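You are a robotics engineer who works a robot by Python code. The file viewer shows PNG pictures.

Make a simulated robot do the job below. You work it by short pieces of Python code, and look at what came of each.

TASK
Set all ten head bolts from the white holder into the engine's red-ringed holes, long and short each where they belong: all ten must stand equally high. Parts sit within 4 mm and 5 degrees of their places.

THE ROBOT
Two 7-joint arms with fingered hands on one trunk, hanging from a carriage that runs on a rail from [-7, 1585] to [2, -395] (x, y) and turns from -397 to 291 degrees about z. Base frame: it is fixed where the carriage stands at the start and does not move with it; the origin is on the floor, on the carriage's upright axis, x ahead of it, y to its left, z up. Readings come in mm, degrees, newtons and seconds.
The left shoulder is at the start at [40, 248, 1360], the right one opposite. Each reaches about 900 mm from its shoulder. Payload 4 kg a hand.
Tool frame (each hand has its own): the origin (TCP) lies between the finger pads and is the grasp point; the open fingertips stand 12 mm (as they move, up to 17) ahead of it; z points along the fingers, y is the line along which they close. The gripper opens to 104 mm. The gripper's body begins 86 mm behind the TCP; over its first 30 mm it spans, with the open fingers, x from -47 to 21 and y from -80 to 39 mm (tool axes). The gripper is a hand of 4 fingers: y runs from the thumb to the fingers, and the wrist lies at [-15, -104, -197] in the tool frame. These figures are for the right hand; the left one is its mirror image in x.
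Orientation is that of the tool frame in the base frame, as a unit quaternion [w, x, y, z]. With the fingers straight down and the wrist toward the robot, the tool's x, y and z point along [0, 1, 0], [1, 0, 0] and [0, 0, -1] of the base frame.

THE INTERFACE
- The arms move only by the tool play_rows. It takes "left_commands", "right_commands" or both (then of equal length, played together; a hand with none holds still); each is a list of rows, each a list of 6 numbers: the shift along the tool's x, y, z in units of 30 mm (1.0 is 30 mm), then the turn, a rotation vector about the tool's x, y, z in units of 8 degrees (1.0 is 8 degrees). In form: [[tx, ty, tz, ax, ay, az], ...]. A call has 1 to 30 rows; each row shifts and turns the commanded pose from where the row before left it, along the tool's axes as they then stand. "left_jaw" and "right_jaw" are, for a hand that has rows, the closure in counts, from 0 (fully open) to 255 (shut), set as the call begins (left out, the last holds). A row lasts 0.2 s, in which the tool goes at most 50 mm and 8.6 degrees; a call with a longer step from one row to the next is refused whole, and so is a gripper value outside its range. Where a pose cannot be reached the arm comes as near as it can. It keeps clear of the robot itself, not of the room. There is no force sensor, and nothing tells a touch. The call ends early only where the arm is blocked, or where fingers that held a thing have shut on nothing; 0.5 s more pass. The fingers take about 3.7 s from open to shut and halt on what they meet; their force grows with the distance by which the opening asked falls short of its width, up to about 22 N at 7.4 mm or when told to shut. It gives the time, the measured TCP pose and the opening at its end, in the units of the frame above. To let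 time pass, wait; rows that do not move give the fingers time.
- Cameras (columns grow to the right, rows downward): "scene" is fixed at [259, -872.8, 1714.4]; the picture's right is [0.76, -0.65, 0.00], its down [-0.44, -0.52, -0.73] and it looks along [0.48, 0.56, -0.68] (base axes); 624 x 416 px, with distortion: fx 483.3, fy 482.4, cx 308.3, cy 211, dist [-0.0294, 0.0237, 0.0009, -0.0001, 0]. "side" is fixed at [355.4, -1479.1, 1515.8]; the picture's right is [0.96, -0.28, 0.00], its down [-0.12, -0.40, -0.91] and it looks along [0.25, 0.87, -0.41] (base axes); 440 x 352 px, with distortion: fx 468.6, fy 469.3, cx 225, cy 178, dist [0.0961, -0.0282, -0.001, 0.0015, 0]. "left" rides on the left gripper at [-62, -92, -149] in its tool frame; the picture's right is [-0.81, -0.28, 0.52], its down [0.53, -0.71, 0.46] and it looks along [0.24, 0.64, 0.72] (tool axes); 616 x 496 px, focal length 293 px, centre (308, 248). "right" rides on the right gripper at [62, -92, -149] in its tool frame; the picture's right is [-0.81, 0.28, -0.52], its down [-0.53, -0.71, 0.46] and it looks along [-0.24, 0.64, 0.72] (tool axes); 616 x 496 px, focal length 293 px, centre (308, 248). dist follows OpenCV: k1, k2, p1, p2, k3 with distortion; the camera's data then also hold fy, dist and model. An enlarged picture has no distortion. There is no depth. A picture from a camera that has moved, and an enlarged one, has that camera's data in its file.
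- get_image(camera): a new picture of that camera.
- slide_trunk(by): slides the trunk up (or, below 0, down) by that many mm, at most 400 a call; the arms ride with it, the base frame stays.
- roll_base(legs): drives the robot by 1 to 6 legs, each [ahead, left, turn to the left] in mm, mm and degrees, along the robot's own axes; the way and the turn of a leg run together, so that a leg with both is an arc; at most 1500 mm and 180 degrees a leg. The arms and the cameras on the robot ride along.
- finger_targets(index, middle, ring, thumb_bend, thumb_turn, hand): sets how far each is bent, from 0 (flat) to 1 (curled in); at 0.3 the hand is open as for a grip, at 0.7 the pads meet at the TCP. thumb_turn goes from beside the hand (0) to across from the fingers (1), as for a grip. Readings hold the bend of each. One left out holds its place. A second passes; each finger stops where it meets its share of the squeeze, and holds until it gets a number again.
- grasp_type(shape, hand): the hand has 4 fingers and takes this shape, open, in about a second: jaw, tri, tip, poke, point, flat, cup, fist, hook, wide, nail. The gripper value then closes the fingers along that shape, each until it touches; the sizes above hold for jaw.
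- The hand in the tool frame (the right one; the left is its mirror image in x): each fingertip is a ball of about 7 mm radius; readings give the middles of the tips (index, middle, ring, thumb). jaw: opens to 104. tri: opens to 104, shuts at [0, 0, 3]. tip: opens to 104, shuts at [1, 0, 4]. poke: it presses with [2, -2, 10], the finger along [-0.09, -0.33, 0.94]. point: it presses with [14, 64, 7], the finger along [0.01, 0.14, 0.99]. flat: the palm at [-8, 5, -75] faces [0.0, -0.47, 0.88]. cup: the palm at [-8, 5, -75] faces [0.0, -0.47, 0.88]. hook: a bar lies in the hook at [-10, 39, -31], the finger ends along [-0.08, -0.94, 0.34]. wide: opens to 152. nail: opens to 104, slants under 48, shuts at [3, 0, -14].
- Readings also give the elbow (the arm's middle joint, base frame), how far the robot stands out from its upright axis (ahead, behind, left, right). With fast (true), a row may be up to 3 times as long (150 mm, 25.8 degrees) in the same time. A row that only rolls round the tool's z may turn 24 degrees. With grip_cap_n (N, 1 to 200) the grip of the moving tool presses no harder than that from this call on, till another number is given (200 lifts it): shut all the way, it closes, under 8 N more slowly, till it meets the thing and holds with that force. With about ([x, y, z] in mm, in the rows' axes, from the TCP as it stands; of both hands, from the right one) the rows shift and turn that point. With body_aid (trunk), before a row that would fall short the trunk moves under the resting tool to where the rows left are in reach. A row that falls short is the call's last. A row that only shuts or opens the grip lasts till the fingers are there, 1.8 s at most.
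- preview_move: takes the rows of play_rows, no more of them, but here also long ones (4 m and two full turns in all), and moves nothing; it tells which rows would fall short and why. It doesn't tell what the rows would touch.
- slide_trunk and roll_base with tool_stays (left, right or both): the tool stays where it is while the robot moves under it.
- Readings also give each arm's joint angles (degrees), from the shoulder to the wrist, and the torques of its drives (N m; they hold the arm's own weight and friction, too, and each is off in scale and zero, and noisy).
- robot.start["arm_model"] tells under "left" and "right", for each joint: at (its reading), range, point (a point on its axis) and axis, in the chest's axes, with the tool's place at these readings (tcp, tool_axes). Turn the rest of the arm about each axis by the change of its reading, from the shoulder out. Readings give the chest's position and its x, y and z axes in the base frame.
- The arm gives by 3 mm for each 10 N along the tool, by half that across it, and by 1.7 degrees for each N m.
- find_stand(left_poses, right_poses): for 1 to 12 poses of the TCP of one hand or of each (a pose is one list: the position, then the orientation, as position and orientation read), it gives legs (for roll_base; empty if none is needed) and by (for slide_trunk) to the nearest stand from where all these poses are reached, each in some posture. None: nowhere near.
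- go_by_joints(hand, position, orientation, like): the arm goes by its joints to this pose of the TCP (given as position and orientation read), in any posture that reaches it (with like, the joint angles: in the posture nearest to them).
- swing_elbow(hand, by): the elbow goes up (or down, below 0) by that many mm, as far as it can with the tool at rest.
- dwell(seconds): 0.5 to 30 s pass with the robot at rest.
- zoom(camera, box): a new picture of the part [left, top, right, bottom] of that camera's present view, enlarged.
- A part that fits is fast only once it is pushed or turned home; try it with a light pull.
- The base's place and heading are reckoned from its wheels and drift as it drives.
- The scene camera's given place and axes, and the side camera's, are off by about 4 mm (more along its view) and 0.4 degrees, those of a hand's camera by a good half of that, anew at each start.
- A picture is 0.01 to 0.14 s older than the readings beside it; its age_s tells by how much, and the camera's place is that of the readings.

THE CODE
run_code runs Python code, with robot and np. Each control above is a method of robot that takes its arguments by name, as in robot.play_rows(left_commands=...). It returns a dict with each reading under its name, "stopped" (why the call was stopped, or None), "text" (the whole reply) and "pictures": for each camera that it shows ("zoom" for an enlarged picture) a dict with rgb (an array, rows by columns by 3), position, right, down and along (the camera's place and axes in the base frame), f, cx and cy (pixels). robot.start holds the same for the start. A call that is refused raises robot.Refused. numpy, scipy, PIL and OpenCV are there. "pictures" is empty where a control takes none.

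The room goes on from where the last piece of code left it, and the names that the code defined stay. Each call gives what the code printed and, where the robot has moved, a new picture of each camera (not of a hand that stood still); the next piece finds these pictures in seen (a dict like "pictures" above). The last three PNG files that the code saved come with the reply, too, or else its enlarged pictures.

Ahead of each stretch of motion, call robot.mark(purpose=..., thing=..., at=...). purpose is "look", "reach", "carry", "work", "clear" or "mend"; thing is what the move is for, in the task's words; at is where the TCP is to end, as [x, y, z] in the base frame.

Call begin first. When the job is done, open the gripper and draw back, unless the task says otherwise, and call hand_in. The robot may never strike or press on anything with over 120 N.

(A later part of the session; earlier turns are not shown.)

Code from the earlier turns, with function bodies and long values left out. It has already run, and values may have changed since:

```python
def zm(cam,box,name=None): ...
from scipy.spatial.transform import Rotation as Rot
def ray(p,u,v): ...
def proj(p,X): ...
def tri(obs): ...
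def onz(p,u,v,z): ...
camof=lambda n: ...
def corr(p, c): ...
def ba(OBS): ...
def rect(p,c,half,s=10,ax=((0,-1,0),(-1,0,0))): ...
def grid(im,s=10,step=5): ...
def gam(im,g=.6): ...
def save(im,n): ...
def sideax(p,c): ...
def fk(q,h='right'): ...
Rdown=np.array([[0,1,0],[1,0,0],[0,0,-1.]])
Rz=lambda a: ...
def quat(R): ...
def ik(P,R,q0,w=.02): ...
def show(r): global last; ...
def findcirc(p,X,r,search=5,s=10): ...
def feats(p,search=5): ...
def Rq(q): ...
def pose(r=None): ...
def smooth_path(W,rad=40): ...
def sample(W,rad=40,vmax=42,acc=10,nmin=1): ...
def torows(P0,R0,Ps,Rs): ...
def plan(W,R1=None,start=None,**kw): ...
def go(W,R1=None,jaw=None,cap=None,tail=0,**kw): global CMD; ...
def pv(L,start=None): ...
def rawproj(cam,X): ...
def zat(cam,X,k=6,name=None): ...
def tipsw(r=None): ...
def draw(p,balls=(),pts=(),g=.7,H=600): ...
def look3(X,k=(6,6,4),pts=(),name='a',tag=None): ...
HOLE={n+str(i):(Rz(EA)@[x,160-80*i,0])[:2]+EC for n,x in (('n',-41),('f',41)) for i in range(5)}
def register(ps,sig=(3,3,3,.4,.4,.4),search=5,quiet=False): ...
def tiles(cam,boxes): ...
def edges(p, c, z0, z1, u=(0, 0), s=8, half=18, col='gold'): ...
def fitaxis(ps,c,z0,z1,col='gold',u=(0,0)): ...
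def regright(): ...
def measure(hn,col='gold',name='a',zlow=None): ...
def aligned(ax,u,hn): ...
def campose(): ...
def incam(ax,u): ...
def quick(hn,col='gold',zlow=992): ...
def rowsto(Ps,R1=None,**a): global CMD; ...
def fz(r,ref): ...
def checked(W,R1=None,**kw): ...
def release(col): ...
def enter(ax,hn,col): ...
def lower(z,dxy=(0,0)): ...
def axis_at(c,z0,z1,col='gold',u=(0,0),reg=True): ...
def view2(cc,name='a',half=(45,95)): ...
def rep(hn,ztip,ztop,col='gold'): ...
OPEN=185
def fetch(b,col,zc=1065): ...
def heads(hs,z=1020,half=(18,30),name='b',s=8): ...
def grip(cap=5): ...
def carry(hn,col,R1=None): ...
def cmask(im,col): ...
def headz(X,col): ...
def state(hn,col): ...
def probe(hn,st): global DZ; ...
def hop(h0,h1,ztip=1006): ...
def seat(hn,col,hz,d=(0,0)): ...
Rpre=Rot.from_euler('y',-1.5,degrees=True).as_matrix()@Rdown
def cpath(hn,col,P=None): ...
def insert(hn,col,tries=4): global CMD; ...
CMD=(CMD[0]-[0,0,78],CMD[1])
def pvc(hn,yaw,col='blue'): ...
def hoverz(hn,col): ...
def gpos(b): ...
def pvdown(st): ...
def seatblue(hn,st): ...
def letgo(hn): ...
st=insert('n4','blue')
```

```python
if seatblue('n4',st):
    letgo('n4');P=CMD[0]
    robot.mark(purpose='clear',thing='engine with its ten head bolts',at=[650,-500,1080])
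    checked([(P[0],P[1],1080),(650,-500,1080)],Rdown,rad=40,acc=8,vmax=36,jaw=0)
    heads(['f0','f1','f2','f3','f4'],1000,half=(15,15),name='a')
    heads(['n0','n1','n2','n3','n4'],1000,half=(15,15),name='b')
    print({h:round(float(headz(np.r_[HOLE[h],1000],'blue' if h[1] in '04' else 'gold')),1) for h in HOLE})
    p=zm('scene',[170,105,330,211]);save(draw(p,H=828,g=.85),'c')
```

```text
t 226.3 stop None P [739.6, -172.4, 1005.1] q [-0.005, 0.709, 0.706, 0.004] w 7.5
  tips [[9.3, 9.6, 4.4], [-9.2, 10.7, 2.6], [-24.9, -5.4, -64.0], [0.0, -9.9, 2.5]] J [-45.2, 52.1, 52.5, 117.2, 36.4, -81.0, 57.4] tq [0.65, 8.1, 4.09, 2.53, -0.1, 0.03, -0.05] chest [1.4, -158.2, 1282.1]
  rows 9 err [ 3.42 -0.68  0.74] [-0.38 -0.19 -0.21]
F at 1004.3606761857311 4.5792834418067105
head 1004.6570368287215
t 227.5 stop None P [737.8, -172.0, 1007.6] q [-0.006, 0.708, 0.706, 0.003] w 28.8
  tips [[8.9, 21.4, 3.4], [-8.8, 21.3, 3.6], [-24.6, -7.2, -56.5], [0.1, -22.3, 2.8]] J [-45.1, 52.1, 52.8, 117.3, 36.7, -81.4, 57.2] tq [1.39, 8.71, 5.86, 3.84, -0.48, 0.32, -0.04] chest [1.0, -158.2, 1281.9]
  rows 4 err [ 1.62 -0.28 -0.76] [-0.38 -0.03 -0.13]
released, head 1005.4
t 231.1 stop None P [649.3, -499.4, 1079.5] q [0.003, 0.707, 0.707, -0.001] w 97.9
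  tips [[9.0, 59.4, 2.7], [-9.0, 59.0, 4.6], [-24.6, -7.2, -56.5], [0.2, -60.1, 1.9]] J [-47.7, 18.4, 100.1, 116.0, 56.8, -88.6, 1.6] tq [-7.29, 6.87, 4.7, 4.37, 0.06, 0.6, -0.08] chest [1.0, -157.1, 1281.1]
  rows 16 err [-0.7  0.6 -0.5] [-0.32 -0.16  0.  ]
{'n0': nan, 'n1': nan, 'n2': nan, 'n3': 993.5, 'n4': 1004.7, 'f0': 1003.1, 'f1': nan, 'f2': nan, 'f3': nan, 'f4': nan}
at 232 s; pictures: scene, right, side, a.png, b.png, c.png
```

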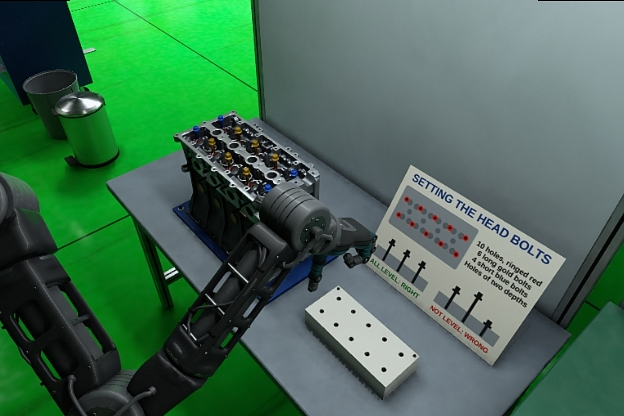

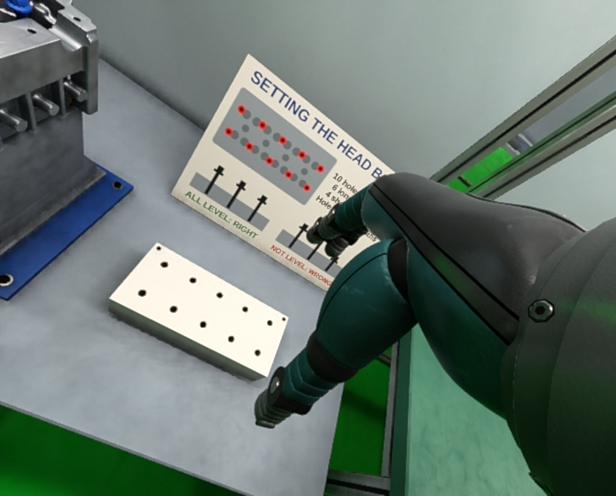

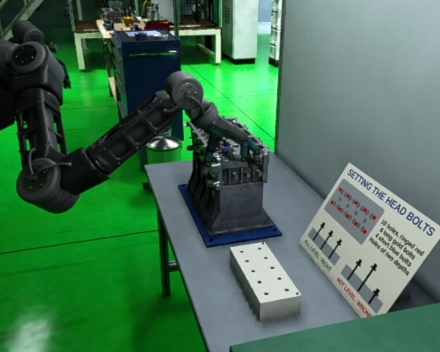

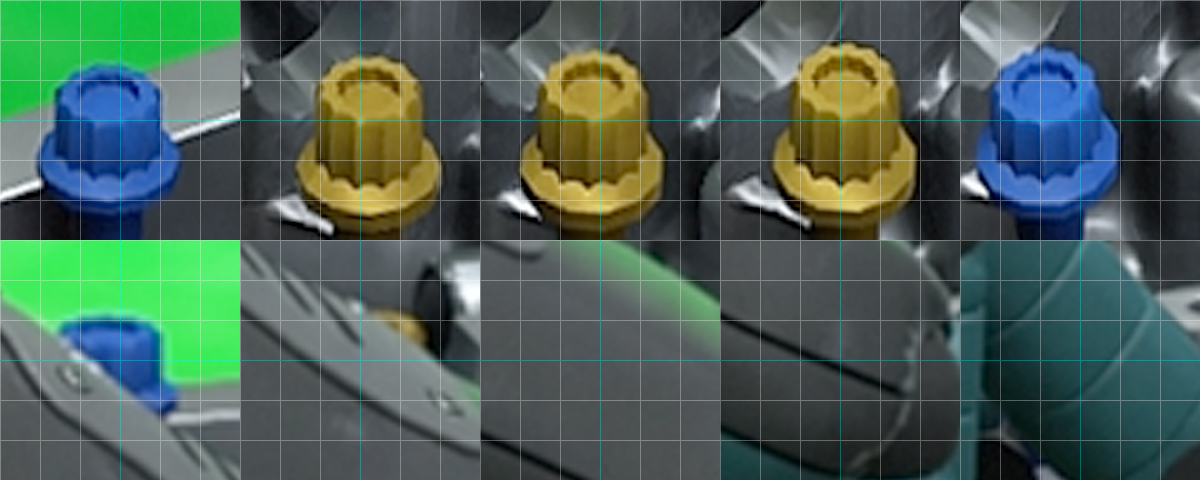

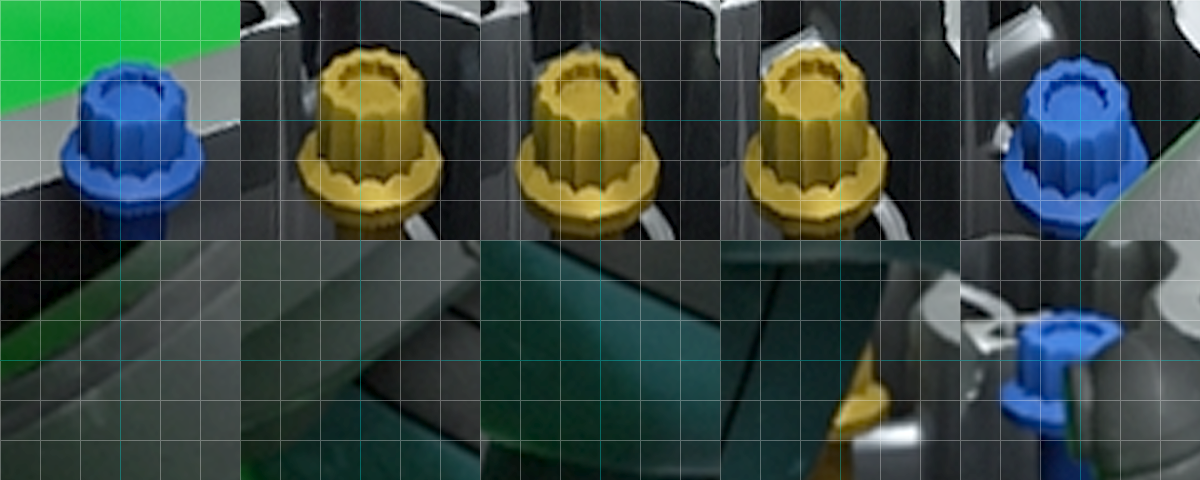

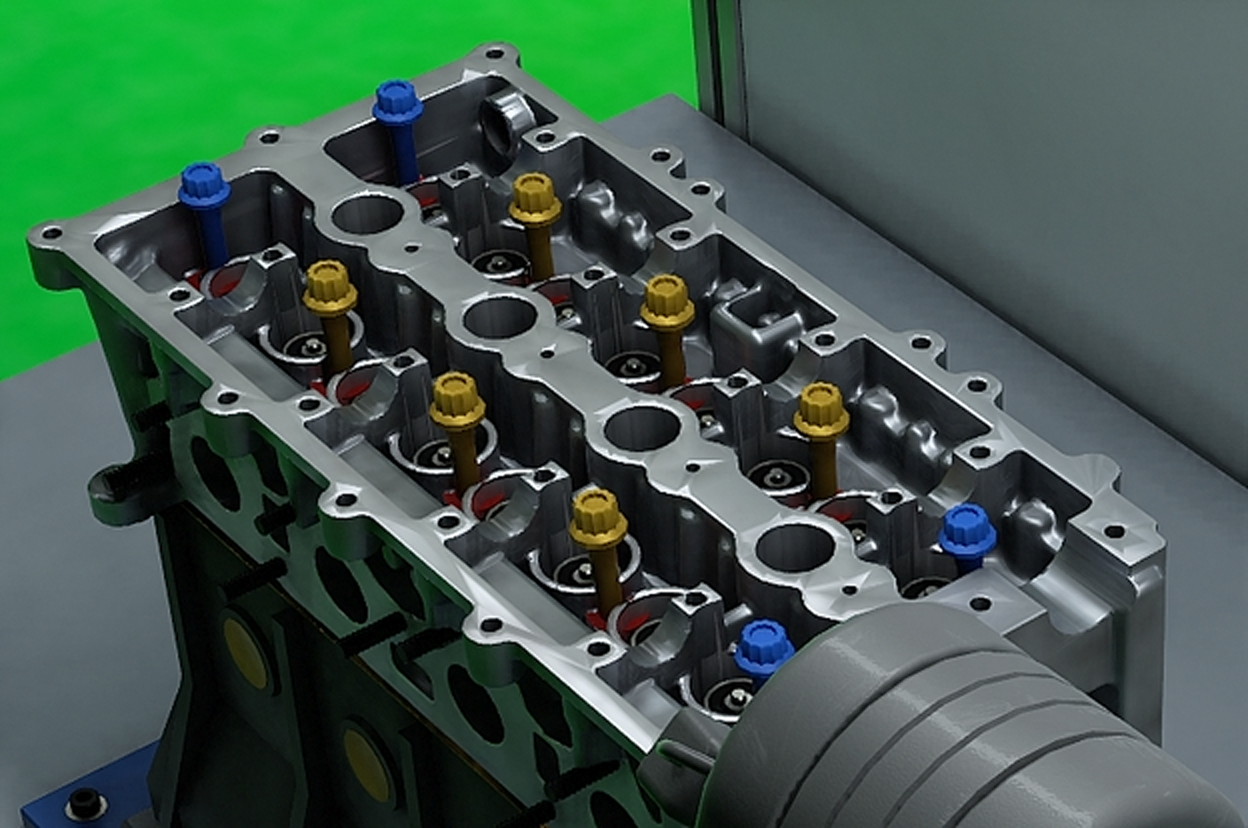

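Request:
hand_in()

```text
Handed in.
```

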